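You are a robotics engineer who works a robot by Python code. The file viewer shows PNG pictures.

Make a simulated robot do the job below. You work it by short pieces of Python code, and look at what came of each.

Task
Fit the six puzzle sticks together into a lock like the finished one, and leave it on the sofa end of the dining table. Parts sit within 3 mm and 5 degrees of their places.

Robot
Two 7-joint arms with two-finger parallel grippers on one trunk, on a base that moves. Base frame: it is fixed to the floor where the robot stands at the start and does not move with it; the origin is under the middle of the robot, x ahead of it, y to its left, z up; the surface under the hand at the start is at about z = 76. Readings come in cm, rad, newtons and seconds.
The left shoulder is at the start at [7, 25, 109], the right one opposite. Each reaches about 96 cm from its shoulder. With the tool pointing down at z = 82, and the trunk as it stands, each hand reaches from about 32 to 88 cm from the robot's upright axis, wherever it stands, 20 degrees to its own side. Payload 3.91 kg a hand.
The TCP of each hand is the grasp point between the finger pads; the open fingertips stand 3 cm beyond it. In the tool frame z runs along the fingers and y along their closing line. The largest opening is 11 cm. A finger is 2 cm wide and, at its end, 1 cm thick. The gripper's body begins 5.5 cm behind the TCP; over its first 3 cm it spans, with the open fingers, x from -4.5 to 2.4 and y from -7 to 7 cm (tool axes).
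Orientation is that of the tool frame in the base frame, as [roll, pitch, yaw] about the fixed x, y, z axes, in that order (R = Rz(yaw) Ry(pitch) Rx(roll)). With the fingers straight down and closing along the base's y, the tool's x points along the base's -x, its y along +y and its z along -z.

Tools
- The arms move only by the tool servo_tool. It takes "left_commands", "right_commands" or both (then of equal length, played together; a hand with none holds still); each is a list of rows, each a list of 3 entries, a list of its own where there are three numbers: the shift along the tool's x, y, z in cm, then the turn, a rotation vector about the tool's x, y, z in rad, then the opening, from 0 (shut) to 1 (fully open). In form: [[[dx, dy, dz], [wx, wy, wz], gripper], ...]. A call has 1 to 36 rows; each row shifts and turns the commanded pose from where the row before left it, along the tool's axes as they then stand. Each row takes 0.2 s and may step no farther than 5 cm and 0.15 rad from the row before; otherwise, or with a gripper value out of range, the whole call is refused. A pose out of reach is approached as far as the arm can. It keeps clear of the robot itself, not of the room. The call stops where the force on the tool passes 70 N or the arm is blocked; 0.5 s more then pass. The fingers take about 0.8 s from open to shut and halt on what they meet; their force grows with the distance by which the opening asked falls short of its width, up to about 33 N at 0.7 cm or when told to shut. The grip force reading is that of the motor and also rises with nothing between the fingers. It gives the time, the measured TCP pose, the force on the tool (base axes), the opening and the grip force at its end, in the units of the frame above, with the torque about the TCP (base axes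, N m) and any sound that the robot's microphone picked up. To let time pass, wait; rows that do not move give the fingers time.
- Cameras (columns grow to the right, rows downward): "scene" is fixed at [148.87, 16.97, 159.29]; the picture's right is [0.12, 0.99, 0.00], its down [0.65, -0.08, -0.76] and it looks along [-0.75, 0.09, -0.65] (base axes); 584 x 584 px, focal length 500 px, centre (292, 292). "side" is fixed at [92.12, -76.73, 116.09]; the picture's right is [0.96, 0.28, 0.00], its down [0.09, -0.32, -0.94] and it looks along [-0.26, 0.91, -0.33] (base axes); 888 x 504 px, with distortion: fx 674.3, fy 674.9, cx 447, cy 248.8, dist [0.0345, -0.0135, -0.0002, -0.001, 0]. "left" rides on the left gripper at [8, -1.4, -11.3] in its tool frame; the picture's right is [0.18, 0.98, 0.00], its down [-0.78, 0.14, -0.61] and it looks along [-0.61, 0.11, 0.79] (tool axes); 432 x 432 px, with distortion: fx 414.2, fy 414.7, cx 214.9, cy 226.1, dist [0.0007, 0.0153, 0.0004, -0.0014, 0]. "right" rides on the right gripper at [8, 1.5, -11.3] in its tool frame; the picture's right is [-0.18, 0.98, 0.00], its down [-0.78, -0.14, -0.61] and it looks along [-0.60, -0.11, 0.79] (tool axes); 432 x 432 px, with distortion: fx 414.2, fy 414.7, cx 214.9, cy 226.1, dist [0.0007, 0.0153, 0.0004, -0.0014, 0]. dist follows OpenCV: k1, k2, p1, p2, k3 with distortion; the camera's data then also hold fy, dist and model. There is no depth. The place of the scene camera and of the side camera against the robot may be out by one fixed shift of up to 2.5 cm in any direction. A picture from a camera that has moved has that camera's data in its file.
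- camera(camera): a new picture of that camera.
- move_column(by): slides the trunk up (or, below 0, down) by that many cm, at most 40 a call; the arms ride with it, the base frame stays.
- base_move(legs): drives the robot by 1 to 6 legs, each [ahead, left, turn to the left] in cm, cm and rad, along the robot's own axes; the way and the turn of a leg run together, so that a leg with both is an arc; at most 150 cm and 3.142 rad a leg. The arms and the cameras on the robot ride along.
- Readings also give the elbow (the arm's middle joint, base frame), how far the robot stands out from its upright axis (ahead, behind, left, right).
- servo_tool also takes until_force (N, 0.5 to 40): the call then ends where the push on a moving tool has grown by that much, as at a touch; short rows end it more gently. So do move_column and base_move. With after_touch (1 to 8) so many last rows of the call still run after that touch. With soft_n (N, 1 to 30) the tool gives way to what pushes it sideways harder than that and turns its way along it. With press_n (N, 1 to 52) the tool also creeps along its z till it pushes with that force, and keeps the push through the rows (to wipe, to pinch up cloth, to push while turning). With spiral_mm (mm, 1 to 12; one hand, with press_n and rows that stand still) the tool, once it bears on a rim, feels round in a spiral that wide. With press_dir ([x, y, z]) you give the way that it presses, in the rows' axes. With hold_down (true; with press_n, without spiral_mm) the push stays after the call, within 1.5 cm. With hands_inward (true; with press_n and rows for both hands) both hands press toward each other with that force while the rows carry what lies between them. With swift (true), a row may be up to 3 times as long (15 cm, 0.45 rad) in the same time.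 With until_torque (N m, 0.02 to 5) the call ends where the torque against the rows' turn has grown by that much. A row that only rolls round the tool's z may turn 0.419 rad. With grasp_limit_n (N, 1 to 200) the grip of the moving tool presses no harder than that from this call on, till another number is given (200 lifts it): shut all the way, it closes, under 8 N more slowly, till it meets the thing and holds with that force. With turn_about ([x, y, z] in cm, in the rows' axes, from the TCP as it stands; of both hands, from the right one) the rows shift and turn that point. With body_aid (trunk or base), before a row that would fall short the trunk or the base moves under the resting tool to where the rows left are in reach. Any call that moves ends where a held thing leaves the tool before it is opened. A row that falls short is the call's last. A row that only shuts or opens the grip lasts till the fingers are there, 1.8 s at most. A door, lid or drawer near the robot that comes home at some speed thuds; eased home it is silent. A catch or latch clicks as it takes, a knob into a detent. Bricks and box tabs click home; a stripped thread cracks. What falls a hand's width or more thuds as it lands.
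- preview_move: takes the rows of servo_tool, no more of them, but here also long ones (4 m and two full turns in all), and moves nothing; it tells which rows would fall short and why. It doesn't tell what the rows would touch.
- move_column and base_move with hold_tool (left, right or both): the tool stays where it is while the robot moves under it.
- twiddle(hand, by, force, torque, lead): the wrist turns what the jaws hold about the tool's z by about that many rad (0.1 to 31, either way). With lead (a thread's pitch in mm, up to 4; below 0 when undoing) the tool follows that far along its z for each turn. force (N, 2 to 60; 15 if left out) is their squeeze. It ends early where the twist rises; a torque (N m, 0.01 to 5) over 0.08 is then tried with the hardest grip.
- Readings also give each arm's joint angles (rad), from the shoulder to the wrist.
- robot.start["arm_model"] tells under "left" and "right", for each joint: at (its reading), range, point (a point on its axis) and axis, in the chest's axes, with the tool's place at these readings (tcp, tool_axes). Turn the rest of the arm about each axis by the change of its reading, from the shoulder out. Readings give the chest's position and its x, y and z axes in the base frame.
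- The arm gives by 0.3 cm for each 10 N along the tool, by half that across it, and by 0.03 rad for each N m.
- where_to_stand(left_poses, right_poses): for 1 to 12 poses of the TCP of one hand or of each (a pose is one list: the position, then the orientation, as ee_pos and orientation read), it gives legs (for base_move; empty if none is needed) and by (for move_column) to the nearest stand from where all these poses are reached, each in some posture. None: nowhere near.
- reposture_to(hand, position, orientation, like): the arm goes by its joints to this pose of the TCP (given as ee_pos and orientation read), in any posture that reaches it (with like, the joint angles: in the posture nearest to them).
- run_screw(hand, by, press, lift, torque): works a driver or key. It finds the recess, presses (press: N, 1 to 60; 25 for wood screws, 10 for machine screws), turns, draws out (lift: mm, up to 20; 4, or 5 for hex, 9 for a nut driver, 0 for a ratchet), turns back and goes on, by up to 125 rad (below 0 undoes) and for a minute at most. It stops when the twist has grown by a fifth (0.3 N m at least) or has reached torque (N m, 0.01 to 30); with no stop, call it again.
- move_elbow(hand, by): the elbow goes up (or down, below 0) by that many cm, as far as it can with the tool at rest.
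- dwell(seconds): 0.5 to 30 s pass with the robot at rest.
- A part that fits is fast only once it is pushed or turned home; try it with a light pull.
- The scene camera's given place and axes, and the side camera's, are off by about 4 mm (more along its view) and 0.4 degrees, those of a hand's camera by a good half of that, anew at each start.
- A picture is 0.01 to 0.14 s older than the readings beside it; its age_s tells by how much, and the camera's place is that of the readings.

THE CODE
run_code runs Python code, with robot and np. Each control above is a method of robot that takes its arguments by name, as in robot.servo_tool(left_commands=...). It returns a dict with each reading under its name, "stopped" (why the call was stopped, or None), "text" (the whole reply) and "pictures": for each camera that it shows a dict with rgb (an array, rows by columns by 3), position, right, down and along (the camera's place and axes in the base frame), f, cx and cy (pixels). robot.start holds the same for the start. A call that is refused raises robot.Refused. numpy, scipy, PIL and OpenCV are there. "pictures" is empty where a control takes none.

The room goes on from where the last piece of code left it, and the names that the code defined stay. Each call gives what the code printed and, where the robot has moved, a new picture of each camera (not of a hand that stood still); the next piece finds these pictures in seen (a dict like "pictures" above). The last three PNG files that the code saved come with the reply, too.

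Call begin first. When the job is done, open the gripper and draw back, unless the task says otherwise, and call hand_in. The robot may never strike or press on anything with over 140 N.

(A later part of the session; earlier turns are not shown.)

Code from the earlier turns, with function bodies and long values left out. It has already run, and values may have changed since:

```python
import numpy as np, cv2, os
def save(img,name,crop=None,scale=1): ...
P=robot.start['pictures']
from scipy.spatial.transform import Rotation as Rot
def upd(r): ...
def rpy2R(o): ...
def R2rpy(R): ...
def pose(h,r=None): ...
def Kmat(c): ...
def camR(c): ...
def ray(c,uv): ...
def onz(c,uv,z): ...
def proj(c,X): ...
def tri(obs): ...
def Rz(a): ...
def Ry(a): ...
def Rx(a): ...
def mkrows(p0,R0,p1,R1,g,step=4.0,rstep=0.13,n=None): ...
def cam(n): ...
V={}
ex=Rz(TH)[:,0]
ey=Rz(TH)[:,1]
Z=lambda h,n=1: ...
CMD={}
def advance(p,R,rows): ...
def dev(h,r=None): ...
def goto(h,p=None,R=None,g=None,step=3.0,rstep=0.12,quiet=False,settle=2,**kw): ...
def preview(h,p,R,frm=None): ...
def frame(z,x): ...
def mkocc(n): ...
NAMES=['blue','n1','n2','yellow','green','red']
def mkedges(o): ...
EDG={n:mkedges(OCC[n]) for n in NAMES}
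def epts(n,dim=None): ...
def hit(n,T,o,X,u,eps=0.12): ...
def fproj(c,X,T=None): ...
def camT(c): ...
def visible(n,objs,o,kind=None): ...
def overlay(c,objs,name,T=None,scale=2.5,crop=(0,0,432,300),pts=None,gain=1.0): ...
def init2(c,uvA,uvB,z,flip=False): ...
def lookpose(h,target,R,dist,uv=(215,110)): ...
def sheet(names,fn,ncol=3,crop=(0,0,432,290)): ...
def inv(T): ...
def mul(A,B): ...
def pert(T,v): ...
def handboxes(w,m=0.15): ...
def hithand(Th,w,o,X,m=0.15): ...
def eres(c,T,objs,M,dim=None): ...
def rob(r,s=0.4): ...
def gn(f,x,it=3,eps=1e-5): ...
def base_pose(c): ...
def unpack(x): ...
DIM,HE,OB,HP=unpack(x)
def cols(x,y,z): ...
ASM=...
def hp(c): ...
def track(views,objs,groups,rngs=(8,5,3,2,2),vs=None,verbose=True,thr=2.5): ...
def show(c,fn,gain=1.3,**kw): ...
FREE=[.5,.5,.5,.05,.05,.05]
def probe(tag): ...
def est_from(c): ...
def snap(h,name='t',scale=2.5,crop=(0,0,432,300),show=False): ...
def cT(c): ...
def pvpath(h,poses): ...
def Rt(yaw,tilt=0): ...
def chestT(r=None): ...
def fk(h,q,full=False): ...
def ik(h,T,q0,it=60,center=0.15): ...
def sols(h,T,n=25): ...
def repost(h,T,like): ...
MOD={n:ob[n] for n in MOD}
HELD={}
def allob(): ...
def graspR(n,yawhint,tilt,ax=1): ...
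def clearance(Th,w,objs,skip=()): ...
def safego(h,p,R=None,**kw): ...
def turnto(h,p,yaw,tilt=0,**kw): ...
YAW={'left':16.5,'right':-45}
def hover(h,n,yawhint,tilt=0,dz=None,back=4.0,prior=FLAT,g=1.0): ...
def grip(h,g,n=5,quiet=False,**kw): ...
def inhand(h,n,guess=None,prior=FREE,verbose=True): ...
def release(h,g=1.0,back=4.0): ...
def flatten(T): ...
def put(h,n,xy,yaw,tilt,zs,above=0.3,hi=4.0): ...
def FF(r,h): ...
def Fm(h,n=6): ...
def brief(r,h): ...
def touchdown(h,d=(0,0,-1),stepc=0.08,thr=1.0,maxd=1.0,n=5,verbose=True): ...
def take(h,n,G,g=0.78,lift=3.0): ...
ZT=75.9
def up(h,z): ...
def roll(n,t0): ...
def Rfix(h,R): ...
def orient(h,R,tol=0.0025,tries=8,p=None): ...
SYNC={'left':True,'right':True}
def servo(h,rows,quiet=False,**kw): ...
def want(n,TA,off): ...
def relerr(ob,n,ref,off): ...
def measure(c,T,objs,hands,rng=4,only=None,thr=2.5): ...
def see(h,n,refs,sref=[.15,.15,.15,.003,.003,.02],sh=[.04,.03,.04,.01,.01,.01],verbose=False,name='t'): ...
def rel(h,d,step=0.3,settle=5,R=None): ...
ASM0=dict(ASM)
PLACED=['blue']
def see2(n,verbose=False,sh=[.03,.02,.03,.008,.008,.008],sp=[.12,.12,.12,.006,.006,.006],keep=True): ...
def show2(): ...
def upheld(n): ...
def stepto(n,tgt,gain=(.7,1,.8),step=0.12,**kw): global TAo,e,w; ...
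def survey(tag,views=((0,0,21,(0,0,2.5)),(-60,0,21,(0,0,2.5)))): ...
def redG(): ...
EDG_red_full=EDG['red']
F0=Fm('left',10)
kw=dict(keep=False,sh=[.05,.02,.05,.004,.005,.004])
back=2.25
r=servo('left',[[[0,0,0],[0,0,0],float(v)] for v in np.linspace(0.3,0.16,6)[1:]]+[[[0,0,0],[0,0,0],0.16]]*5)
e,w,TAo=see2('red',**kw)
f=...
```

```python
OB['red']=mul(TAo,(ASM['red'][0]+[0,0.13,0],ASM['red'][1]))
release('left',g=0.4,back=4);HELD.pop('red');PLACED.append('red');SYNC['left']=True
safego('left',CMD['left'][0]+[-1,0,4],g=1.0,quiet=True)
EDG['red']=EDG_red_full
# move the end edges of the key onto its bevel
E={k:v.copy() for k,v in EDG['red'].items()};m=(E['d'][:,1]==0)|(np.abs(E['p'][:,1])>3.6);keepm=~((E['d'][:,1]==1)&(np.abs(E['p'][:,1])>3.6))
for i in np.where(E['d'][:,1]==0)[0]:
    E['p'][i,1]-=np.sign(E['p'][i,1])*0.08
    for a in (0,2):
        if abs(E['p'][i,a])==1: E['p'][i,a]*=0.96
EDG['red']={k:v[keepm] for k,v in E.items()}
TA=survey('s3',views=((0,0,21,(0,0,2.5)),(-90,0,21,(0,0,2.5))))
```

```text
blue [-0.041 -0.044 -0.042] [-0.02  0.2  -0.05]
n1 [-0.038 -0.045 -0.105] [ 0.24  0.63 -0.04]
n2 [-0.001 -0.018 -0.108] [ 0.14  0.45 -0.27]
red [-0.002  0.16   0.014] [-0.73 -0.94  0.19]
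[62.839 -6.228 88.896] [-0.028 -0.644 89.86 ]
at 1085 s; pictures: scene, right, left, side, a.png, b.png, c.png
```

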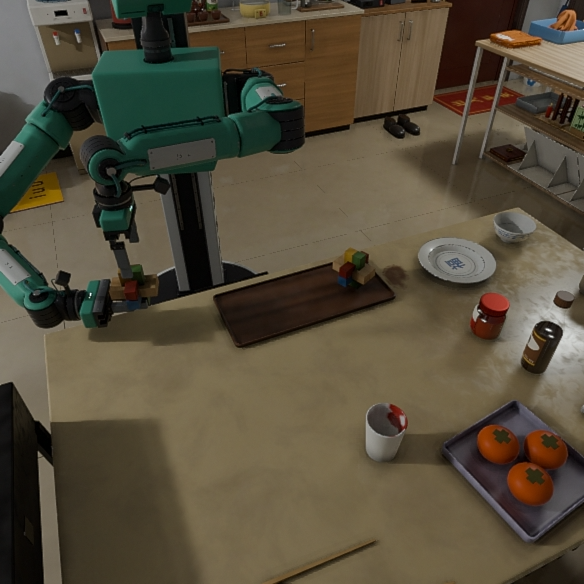

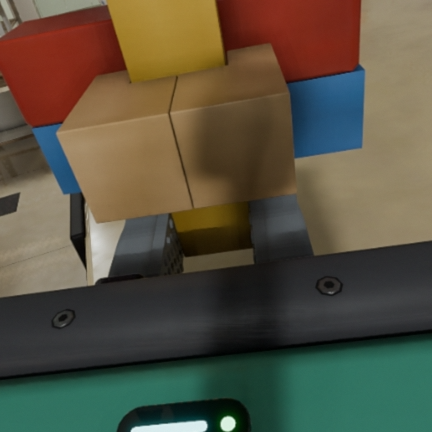

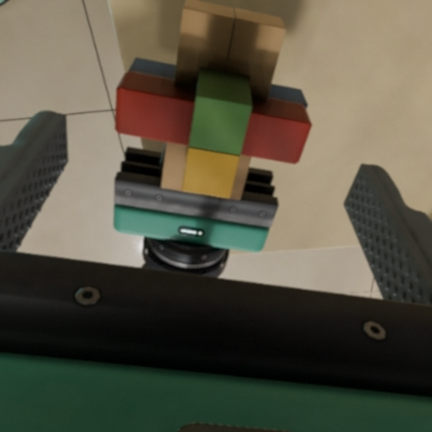

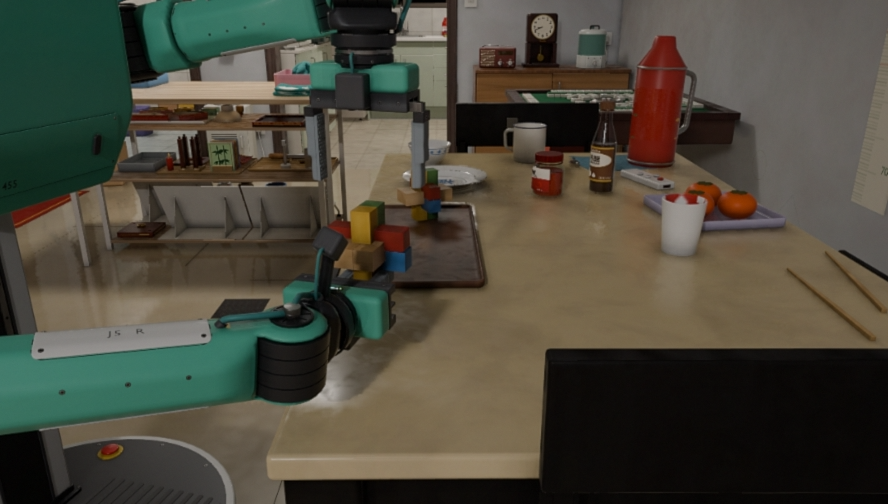

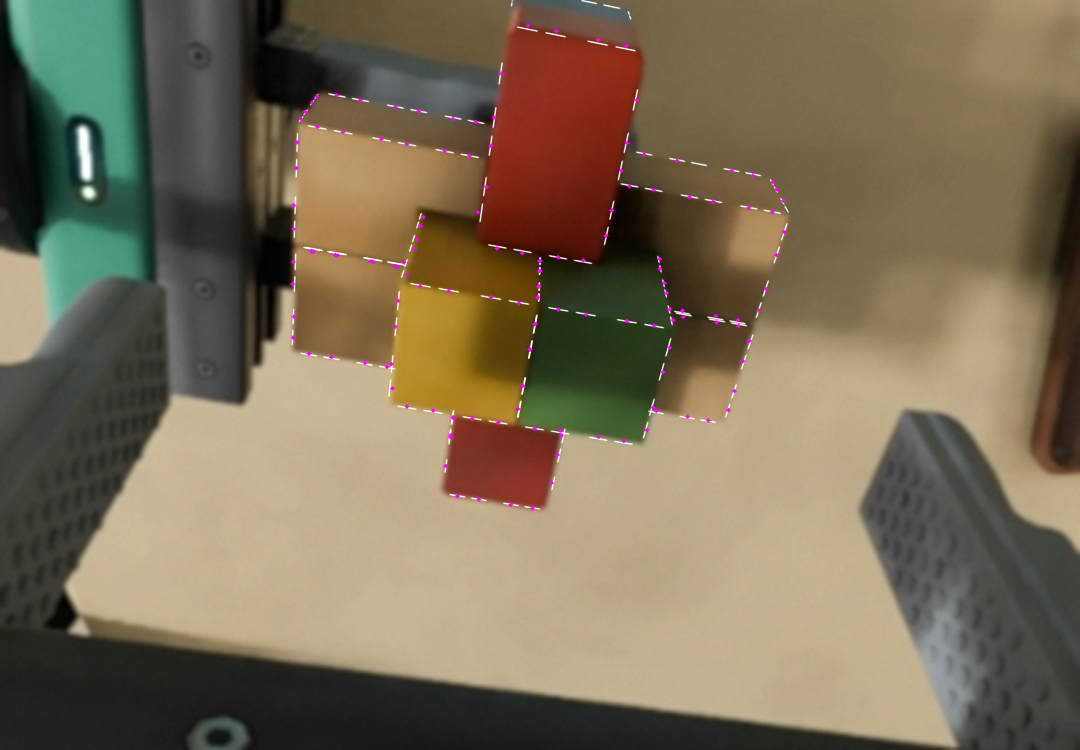

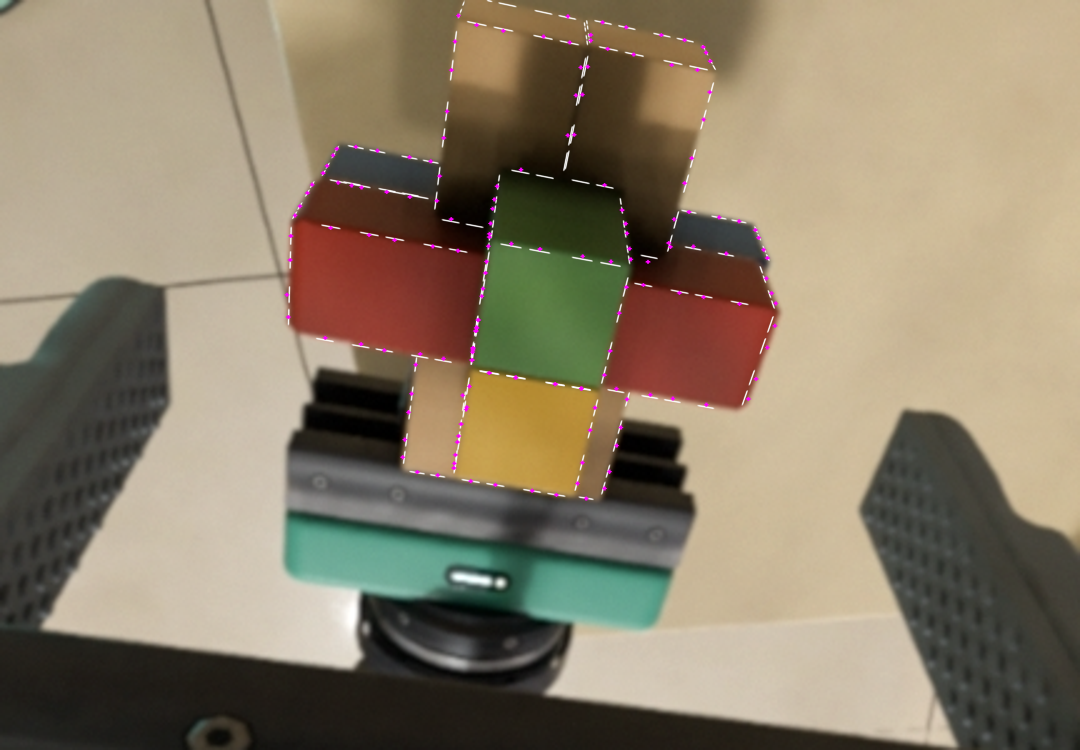

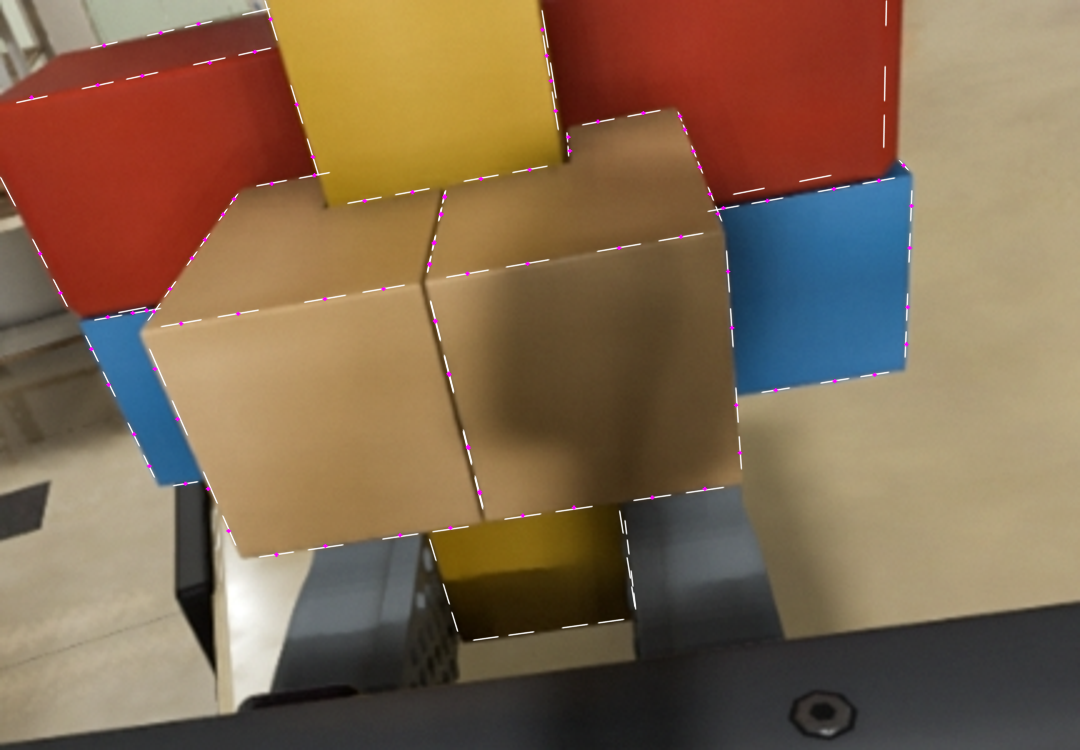

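```python
c=V['s31'];TAv=mul(c['T'],inv(HE['left']));corr=CMD['left'][0]-TAv[0];print(corr)
pg=TA[0]+TA[1]@np.array([0,-0.03,1.55])+0.6*corr
print(pvpath('left',[(pg+[0,0,6],Rt(-90)),(pg,Rt(-90))]))
safego('left',pg+[0,0,6],Rt(-90),quiet=True,settle=3);orient('left',Rt(-90),tol=0.003,tries=4);SYNC['left']=False
F0=Fm('left',8)
for dz in (4.2,3.4,2.4,1.4,0.7,0):
    r=goto('left',pg+[0,0,dz],step=0.3,quiet=True,settle=4);f=FF(r,'left')-F0;print(dz,f)
    if np.linalg.norm(f)>1.5: raise RuntimeError('touch')
c=snap('left','L');ob=track(c,{m:OB[m] for m in NAMES},[(NAMES,[.15]*3+[.005]*3)])
Tb=mul(inv(c['est']),ob['blue']);print('blue in tool',Tb[0])
if abs(Tb[0][1])>0.06: rel('left',CMD['left'][1]@np.array([0,Tb[0][1]*0.8,0]))
r=servo('left',[[[0,0,0],[0,0,0],float(v)] for v in np.linspace(1,0.8,12)[1:]]+[[[0,0,0],[0,0,0],0.8]]*6);print(FF(r,'right'))
save(cam('right')['rgb'],'a.png',(0,0,432,300),2.5)
```

```text
[ 0.003  0.024 -0.06 ]
every row is in reach
orient 3 [ 0.002 -0.     0.   ]
4.2 [ 0.16  0.42 -0.12]
3.4 [-0.22  0.28  0.03]
2.4 [0.06 0.02 0.13]
1.4 [-0.09 -0.16 -0.18]
0.7 [ 0.01  0.14 -0.09]
0 [ 0.31  0.   -0.33]
fit n {'n1': 28, 'blue': 18, 'green': 24, 'n2': 28, 'red': 37, 'yellow': 4} med 0.31
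   ['blue', 'n1', 'n2', 'yellow', 'green', 'red'] d [ 0.024  0.06  -0.01 ] [-0.05  0.07  0.12] sd [0.004 0.006 0.012] [0.12 0.11 0.06]
blue in tool [0.085 0.015 2.739]
left cmd [62.87 -6.23 90.41] dev [ 0.06 -0.08 -0.07] [ 0.002  0.008 -0.001] F [-0.27 -0.09  0.11] M [0.0, 0.06, 0.04] w 9.54 gf 33.0 stop None []
[ 0.34  0.24 -2.02]
at 1106 s; pictures: scene, left, side, a.png
```

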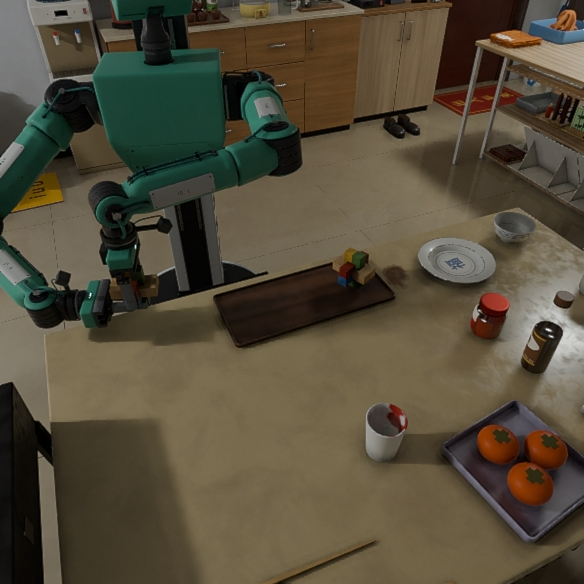

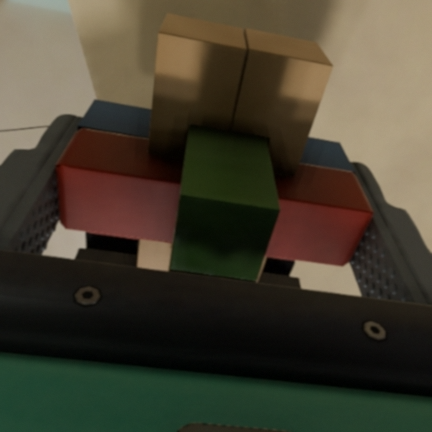

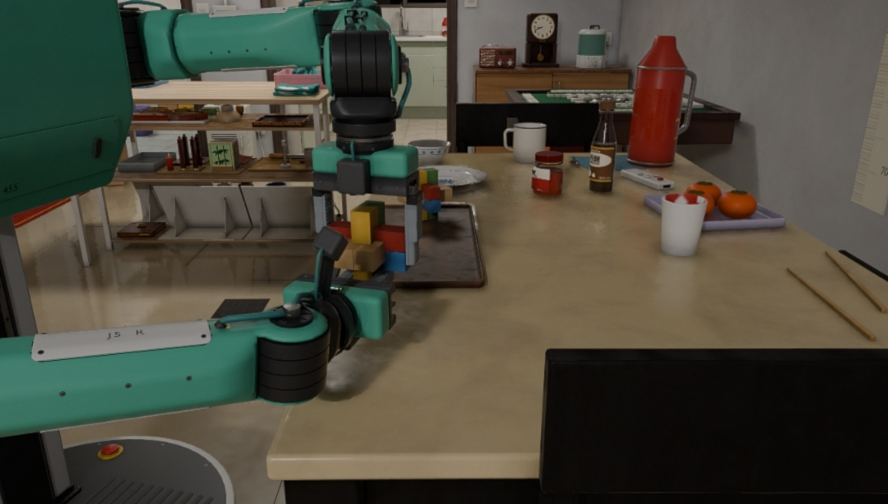

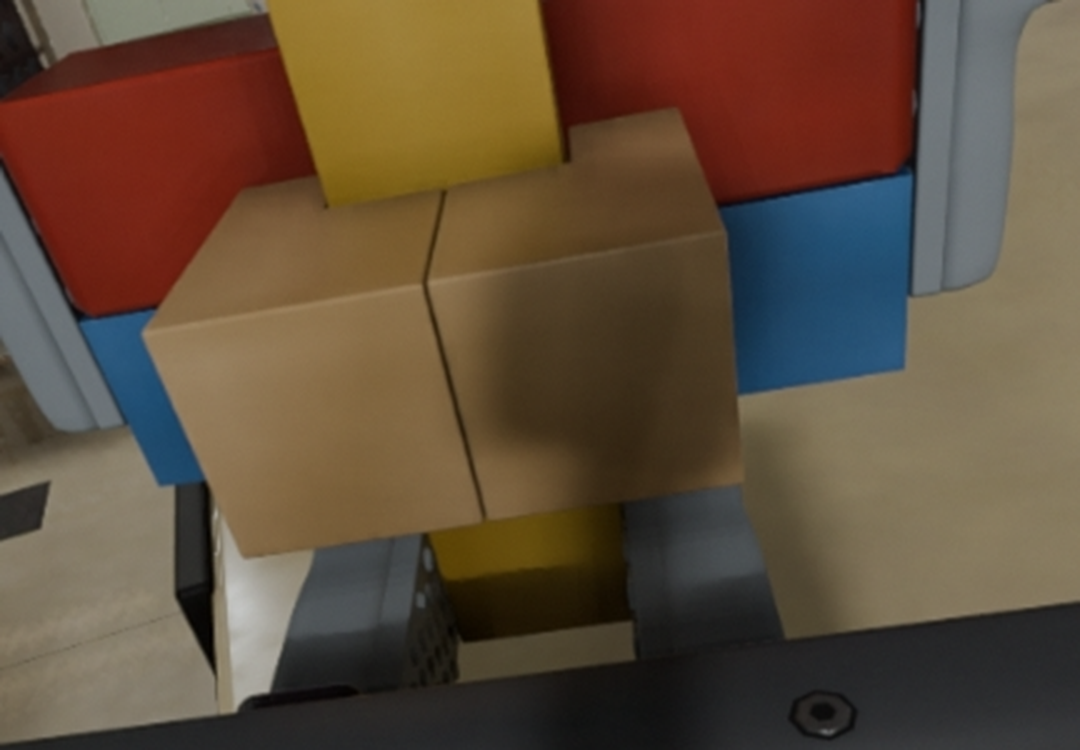

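```python
release('right',g=0.36,back=0)
print(Fm('left',8),Fm('right',8))
SYNC['right']=True
r=goto('right',CMD['right'][0]-CMD['right'][1][:,2]*5,step=0.5,settle=3);print(FF(r,'left'))
safego('right',CMD['right'][0]+[-1,-7,1],step=1,quiet=True)
print(pvpath('right',[([55,-28,100],Rt(-90,60)),([50,-38,105],Rt(-60))]))
safego('right',[55,-28,100],Rt(-90,60),quiet=True,settle=0);safego('right',[50,-38,105],Rt(-60),g=1.0)
C0=np.array([61.1,-30,0])
for a,b in ((15,20),(17,19),(20,19)):
    p=C0+a*ex+b*ey+[0,0,ZT+4.8+1.55];print(a,b,p,pvpath('left',[(p+[0,0,6],Rt(-73.5)),(p,Rt(-73.5)),(p+[0,0,10],Rt(-73.5))]))
```

```text
[ 0.14 -0.12 -0.06] [-0.03 -0.16 -0.04]
right cmd [ 62.94 -12.03  85.01] dev [ 0.03 -0.03  0.02] [-0.    -0.     0.003] F [ 0.04  0.08 -0.14] M [-0.01, -0.01, -0.01] w 3.92 gf 0.0 stop None []
[-0.15  0.24  0.04]
every row is in reach
right cmd [ 50. -38. 105.] dev [-0.23 -0.02 -0.06] [-0.002 -0.     0.005] F [-0.41 -0.42  0.44] M [0.01, -0.01, 0.0] w 10.95 gf 0.0 stop None []
15 20 [69.802 -6.563 82.25 ] every row is in reach
17 19 [72.004 -6.954 82.25 ] every row is in reach
20 19 [74.88  -6.102 82.25 ] every row is in reach
at 1120 s; pictures: scene, right, side
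```

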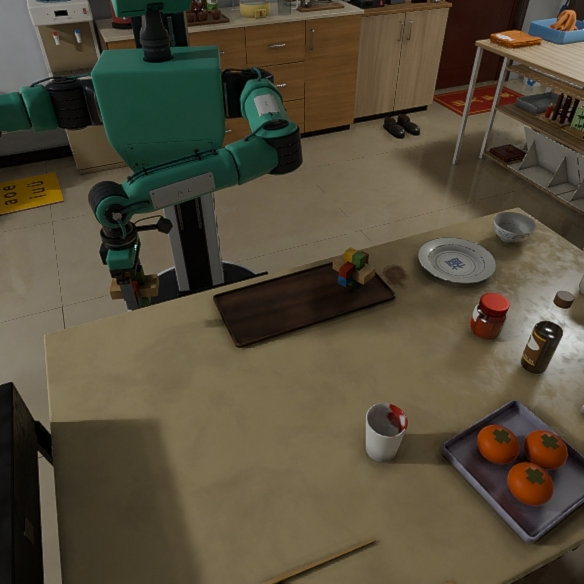

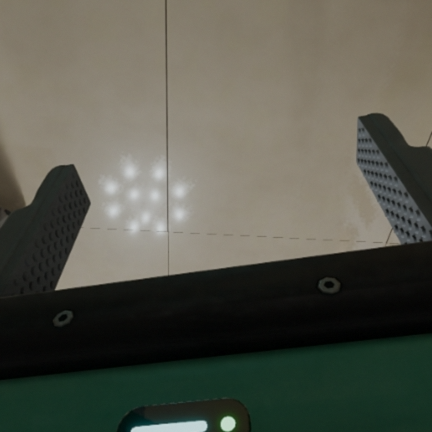

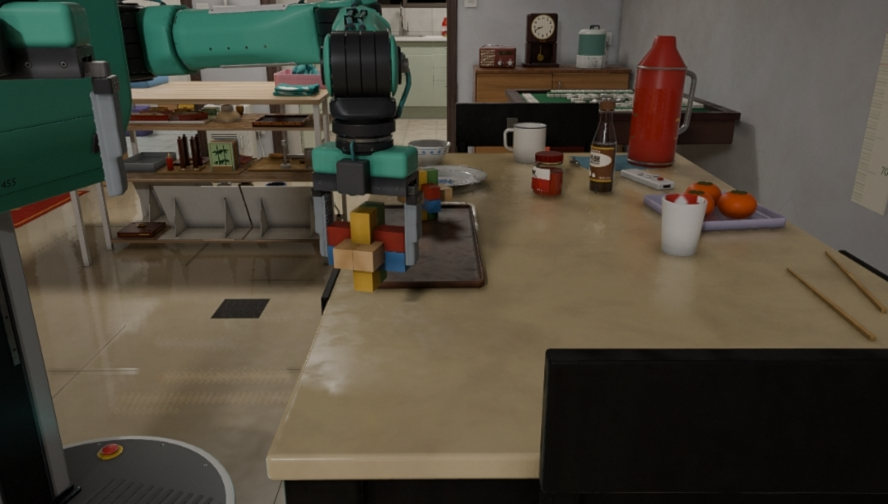

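```python
SYNC['left']=True
p=C0+17*ex+19*ey+[0,0,ZT+4.8+1.55]
turnto('left',p+[0,0,4],-73.5,step=0.8,rstep=0.04,quiet=True,settle=3)
orient('left',Rt(-73.5),tol=0.003,tries=4)
safego('left',p+[0,0,0.45],step=0.4,settle=4);SYNC['left']=False
ok,f=touchdown('left',maxd=0.9,stepc=0.08,thr=2.2)
save(cam('side')['rgb'],'a.png',(330,230,520,390),5)
```

```text
orient 1 [ 0.001 -0.     0.002]
left cmd [72.   -6.95 82.7 ] dev [ 0.03 -0.09  0.02] [-0.002  0.005  0.001] F [ 0.    0.27 -0.08] M [-0.01, 0.02, 0.01] w 9.54 gf 32.8 stop None []
touch [-0.2, -0.1, 0.1, 0.0, 0.1, 0.1, 2.5] [ 0.49 -0.11  2.5 ] [72.009 -6.971 82.144]
at 1142 s; pictures: scene, left, side, a.png
```

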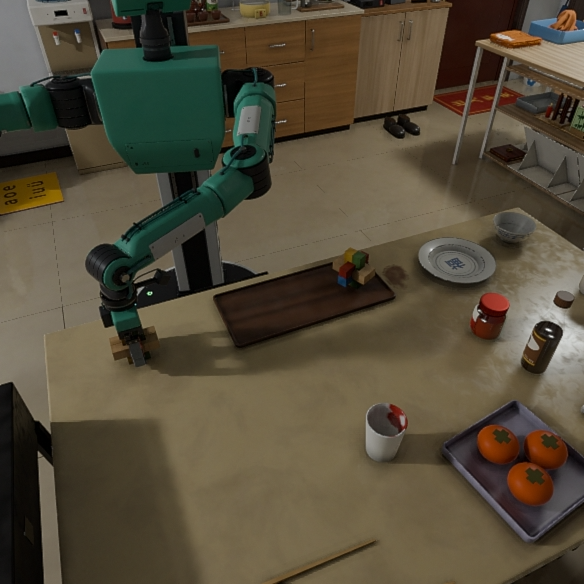

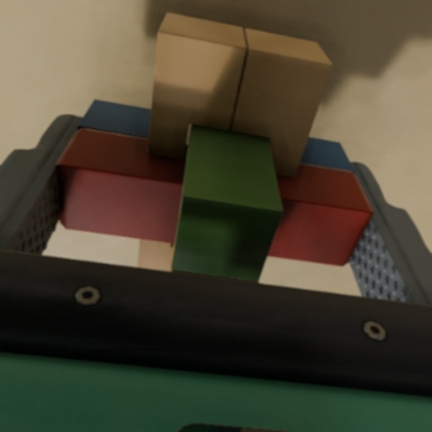

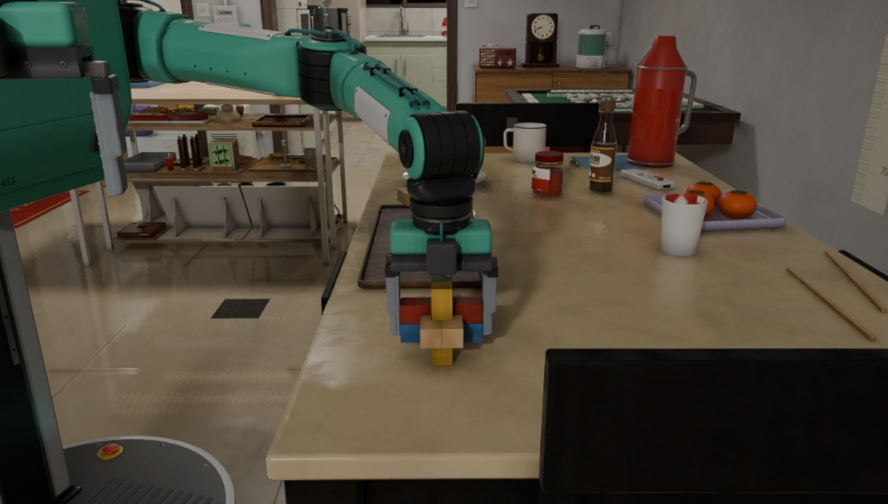

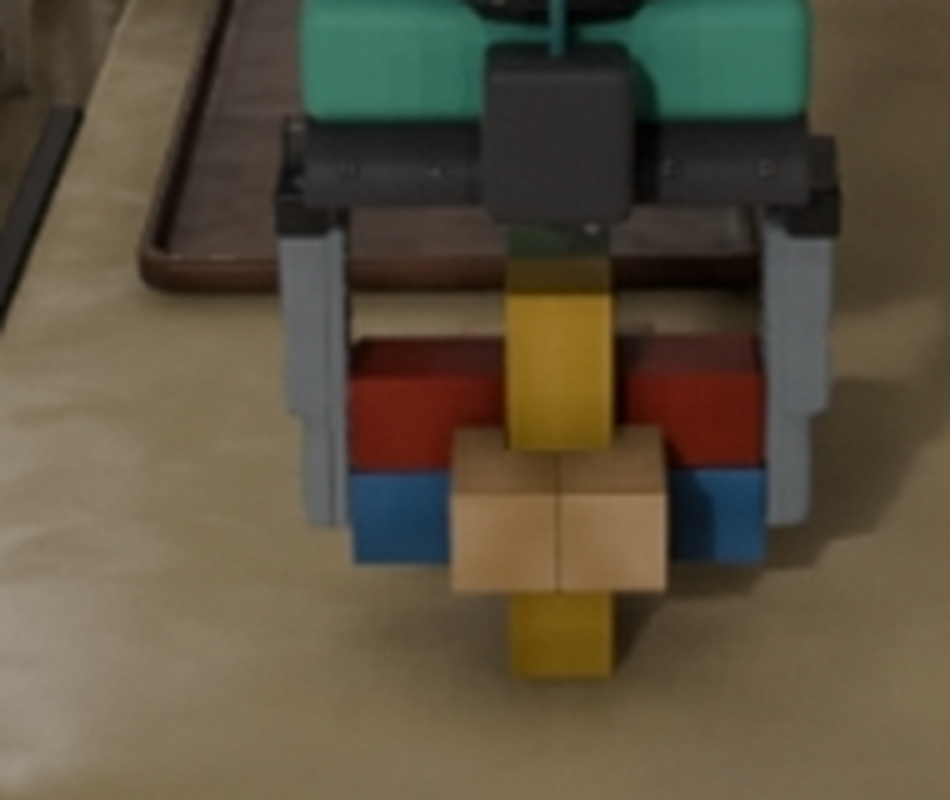

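```python
c=snap('left','L');TAn=(c['est'][0]-[0,0,1.55],Rz(np.radians(16.5))@TA[1])
servo('left',[[[0,0,0],[0,0,0],float(v)] for v in np.linspace(0.8,1.0,14)[1:]]+[[[0,0,0],[0,0,0],1.0]]*3)
r=rel('left',[0,0,4.5],step=0.4,settle=1);SYNC['left']=True
safego('left',CMD['left'][0]+[0,0,4.5],step=1,quiet=True)
AC=TAn[0].copy()
for m in NAMES: OB[m]=mul(TAn,ASM[m])
vs=[]
for i,(yw,tl,d,tg) in enumerate([(-73.5,0,22,(0,0,2)),(-30,-25,23,(0,0,1)),(16.5,-25,23,(0,0,1)),(60,-20,23,(0,0,1))]):
    R=Rt(yw,tl);pp=lookpose('left',AC+tg,R,d,uv=(215,130));print(pp,clearance((pp,R),11,OB))
    turnto('left',pp,yw,tl,quiet=True,settle=4,step=2);vs.append(snap('left','f%d'%i))
ob=track(vs,dict(OB),[(NAMES,[.2,.2,.2,.01,.01,.02])],vs=[.1]*3+[.003]*3,rngs=(10,6,4,3),verbose=False)
for v in vs[1:]: v['est']=mul(v['T'],inv(HE['left']))
ob=track(vs,ob,[([m],[.1]*3+[.02]*3) for m in NAMES],vs=[.05]*3+[.002]*3,rngs=(5,3,2,2),verbose=False)
for m in NAMES: OB[m]=ob[m]
Ts=[mul(ob[m],inv(ASM0[m])) for m in NAMES];Tm=(np.mean([t[0] for t in Ts],0),Rot.from_matrix([t[1] for t in Ts]).mean().as_matrix())
for m in NAMES:
    D=mul(Tm,ASM0[m]);print(m,'off mm',(10*Tm[1].T@(ob[m][0]-D[0])).round(1),'deg %.1f'%np.degrees(Rot.from_matrix(ob[m][1]@D[1].T).magnitude()))
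print(Tm[0],np.degrees(R2rpy(Tm[1])))
for v,fn in zip((vs[0],vs[1],vs[3]),('a.png','b.png','c.png')): show(v,fn,gain=1.2)
```

```text
left cmd [72.01 -6.97 82.14] dev [-0.03 -0.11 -0.06] [0.001 0.002 0.001] F [0.   0.07 0.8 ] M [0.01, -0.01, 0.02] w 10.77 gf 0.1 stop None []
[71.434 -5.934 91.304] {}
[67.103 -4.48  89.663] {}
[66.818 -8.77  89.663] {}
[ 69.835 -11.185  90.106] {}
blue off mm [-0.2  0.3  0.3] deg 0.3
n1 off mm [ 0.1 -0.  -0.5] deg 0.2
n2 off mm [-0.1 -0.  -0.7] deg 0.5
yellow off mm [ 0.2 -0.4  0.4] deg 0.2
green off mm [-0.2 -0.4  0.3] deg 0.1
red off mm [-0.1  0.6  0.1] deg 0.9
[71.893 -6.914 80.706] [ -0.316  -0.215 106.638]
at 1159 s; pictures: scene, left, side, a.png, b.png, c.png
```

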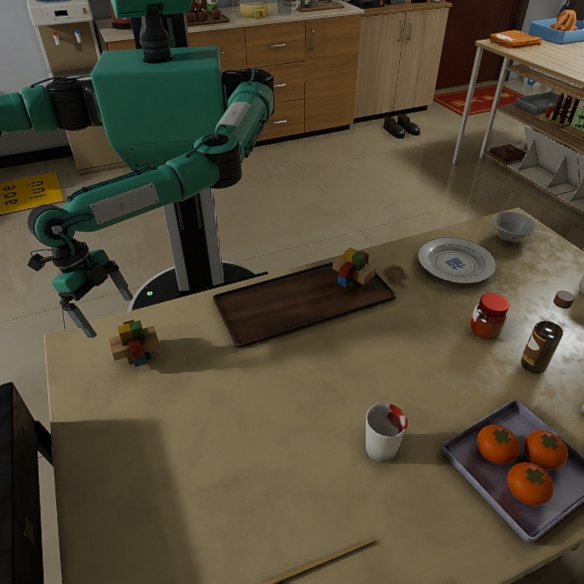

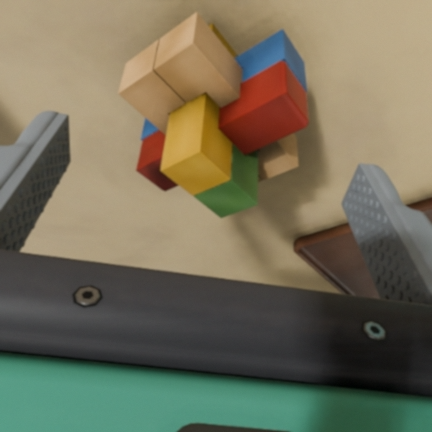

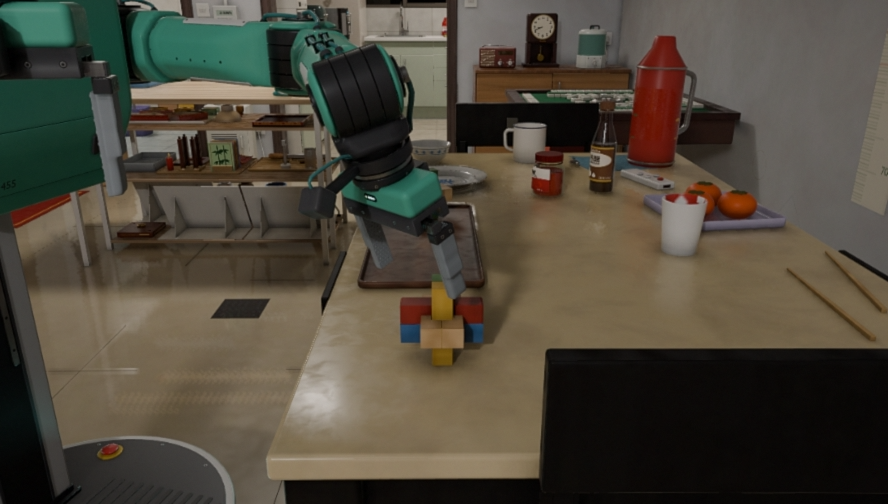

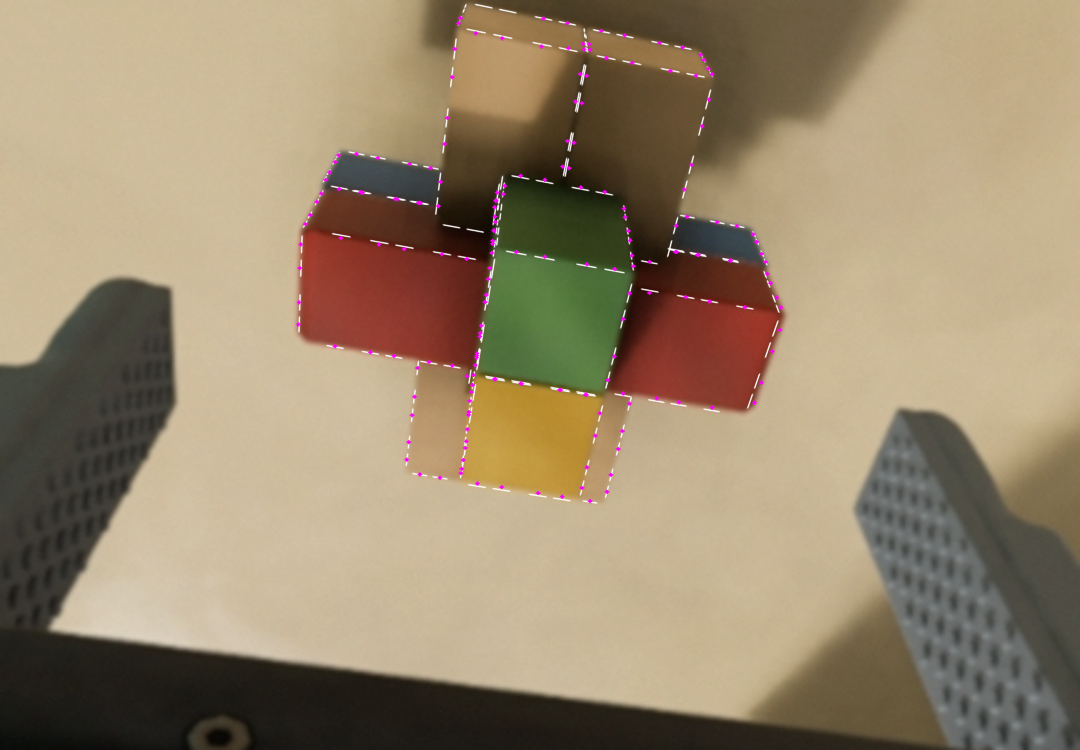

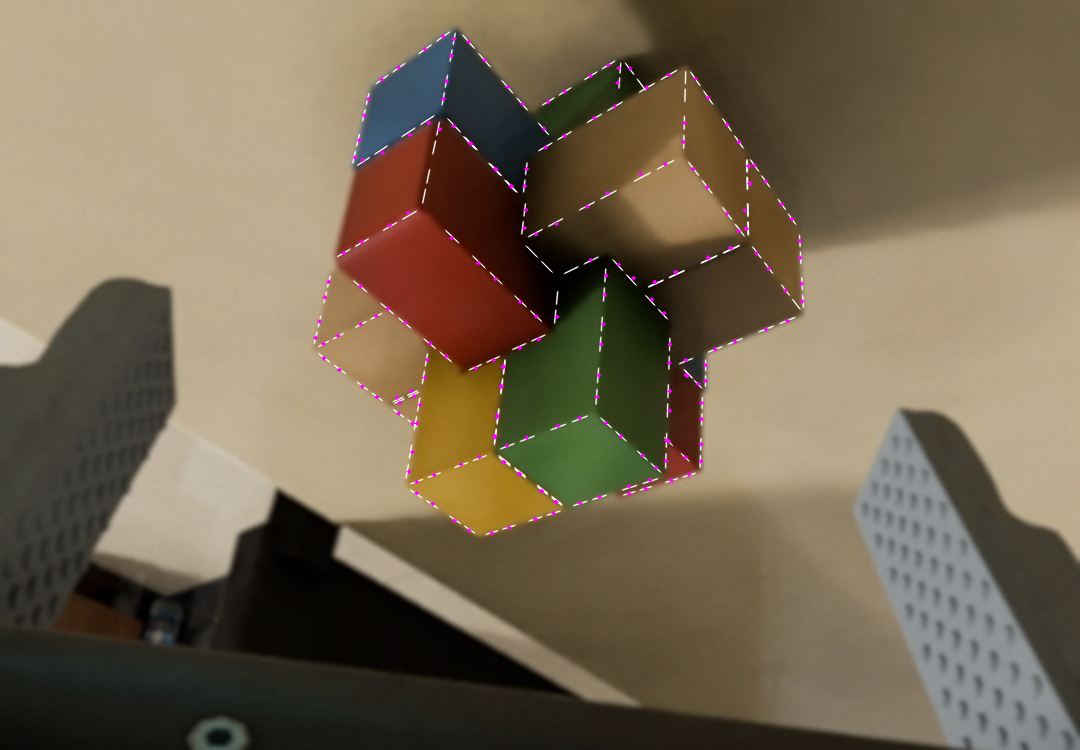

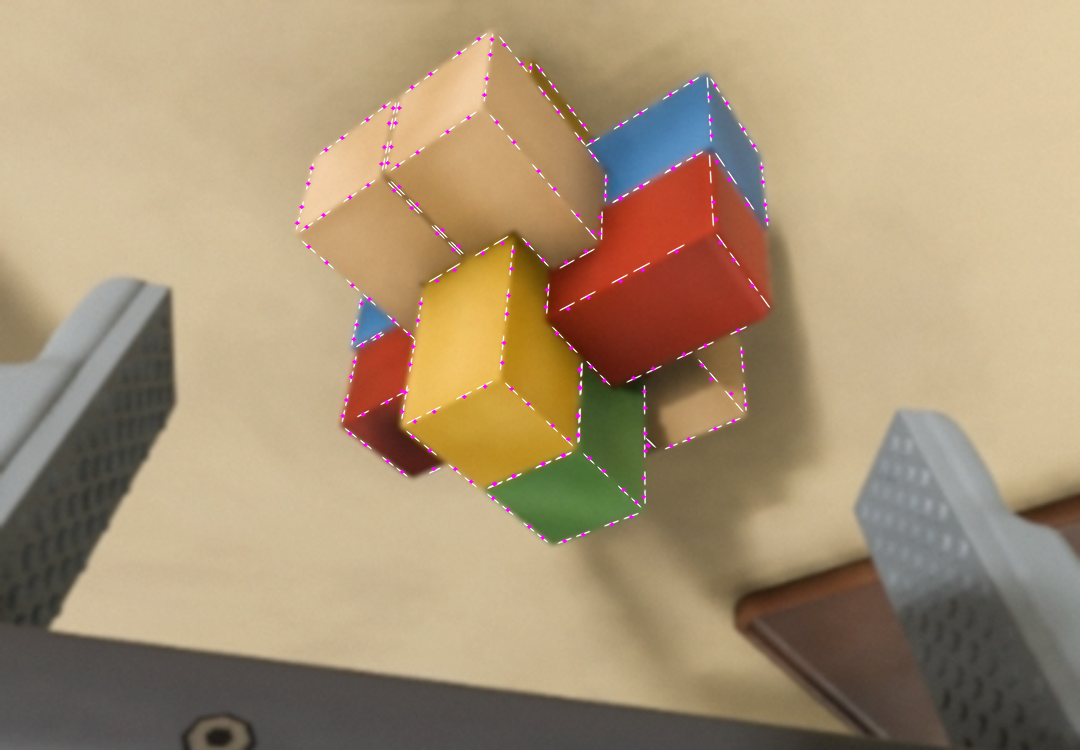

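```python
safego('left',CMD['left'][0]+[-4,3,9],Rt(40,0),quiet=True,settle=0);YAW['left']=40
turnto('left',[55,25,101],16.5,quiet=True);turnto('left',[51,39,98],16.5,quiet=True,settle=4)
c=snap('left','mend');ob=track(c,dict(MOD),[(list(MOD),FREE)],rngs=(10,6,3,2))
safego('left',[46,42,105],quiet=True)
s0=cam('side')['rgb'].copy();r=upd(robot.dwell(seconds=5));s1=cam('side')['rgb'];sc=cam('scene')['rgb']
print(r['left_grip_width'],r['right_grip_width'],r['left_ee_pos'],r['right_ee_pos'])
save(np.hstack([P['scene']['rgb'],sc]),'a.png')
save(np.hstack([s0[150:390,340:540],s1[150:390,340:540]]),'b.png',None,3)
```

```text
fit n {'n1_m': 38, 'green_m': 16, 'yellow_m': 28, 'blue_m': 23, 'n2_m': 37, 'red_m': 40} med 0.25
   ['blue_m', 'n1_m', 'n2_m', 'yellow_m', 'green_m', 'red_m'] d [-0.152  0.121  0.094] [0.07 0.15 0.12] sd [0.016 0.017 0.043] [0.21 0.21 0.12]
10.77 10.95 [46.14, 41.95, 104.74] [49.75, -37.89, 104.95]
at 1172 s; pictures: scene, left, side, a.png, b.png
```

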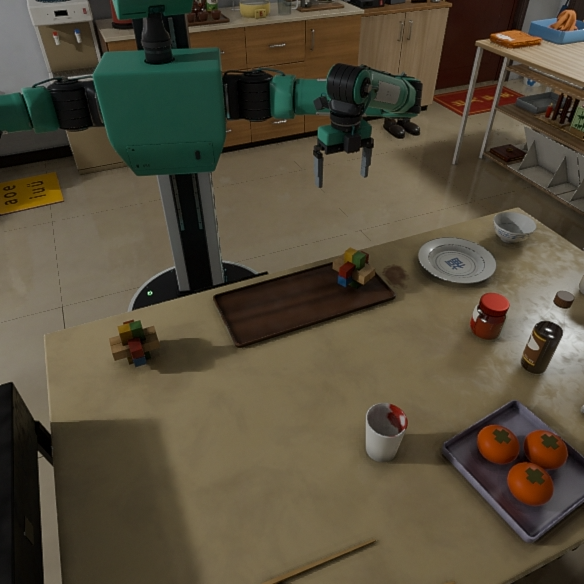

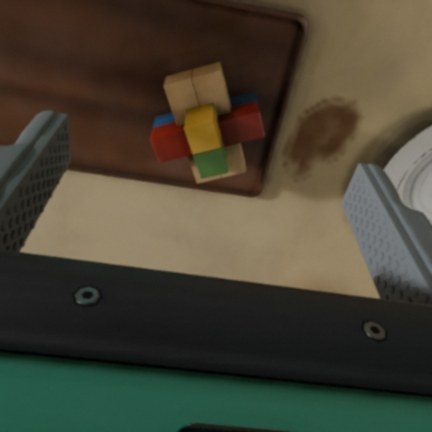

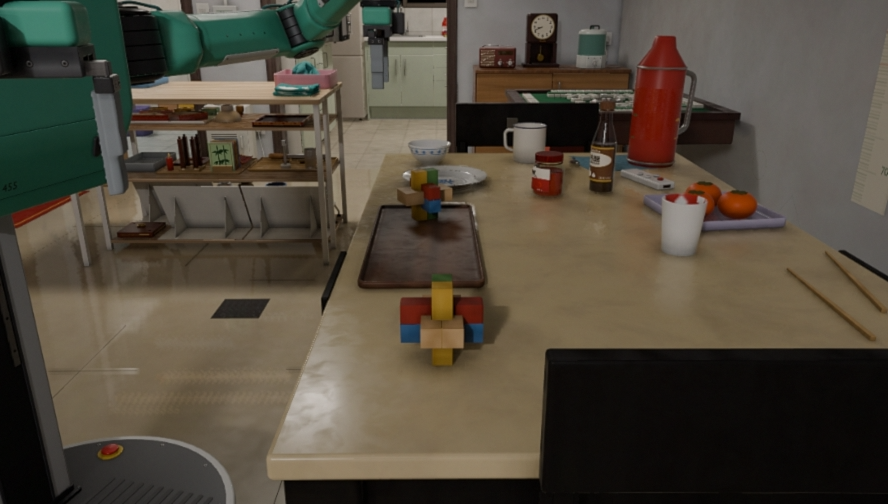

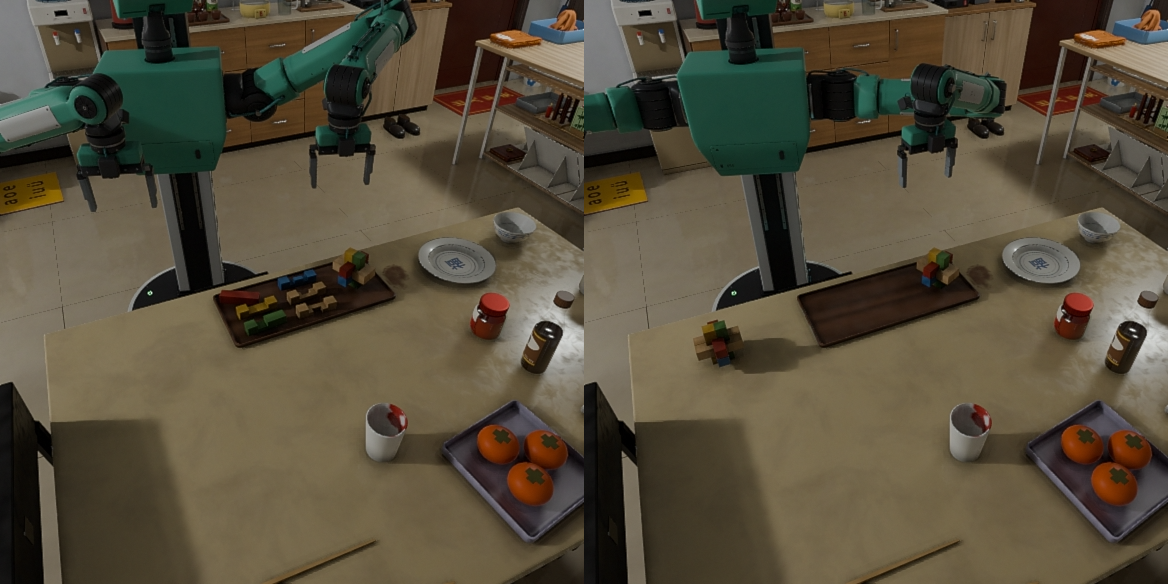

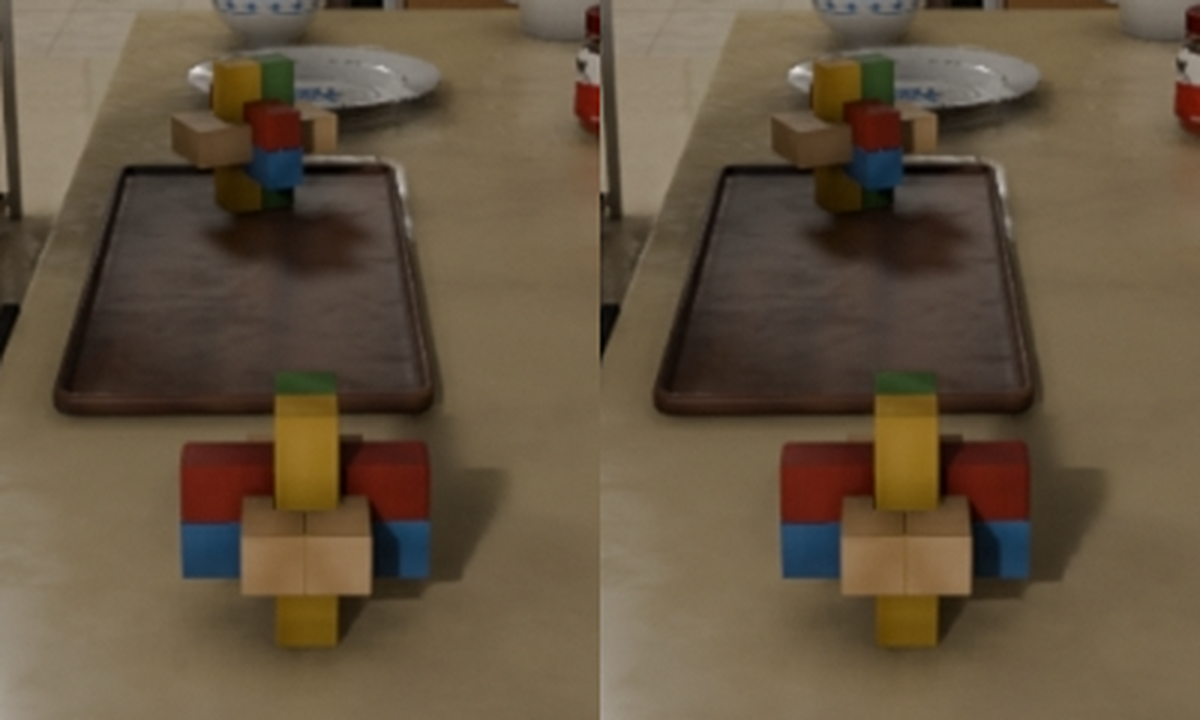

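Request:
hand_in()

```text
Handed in.
```

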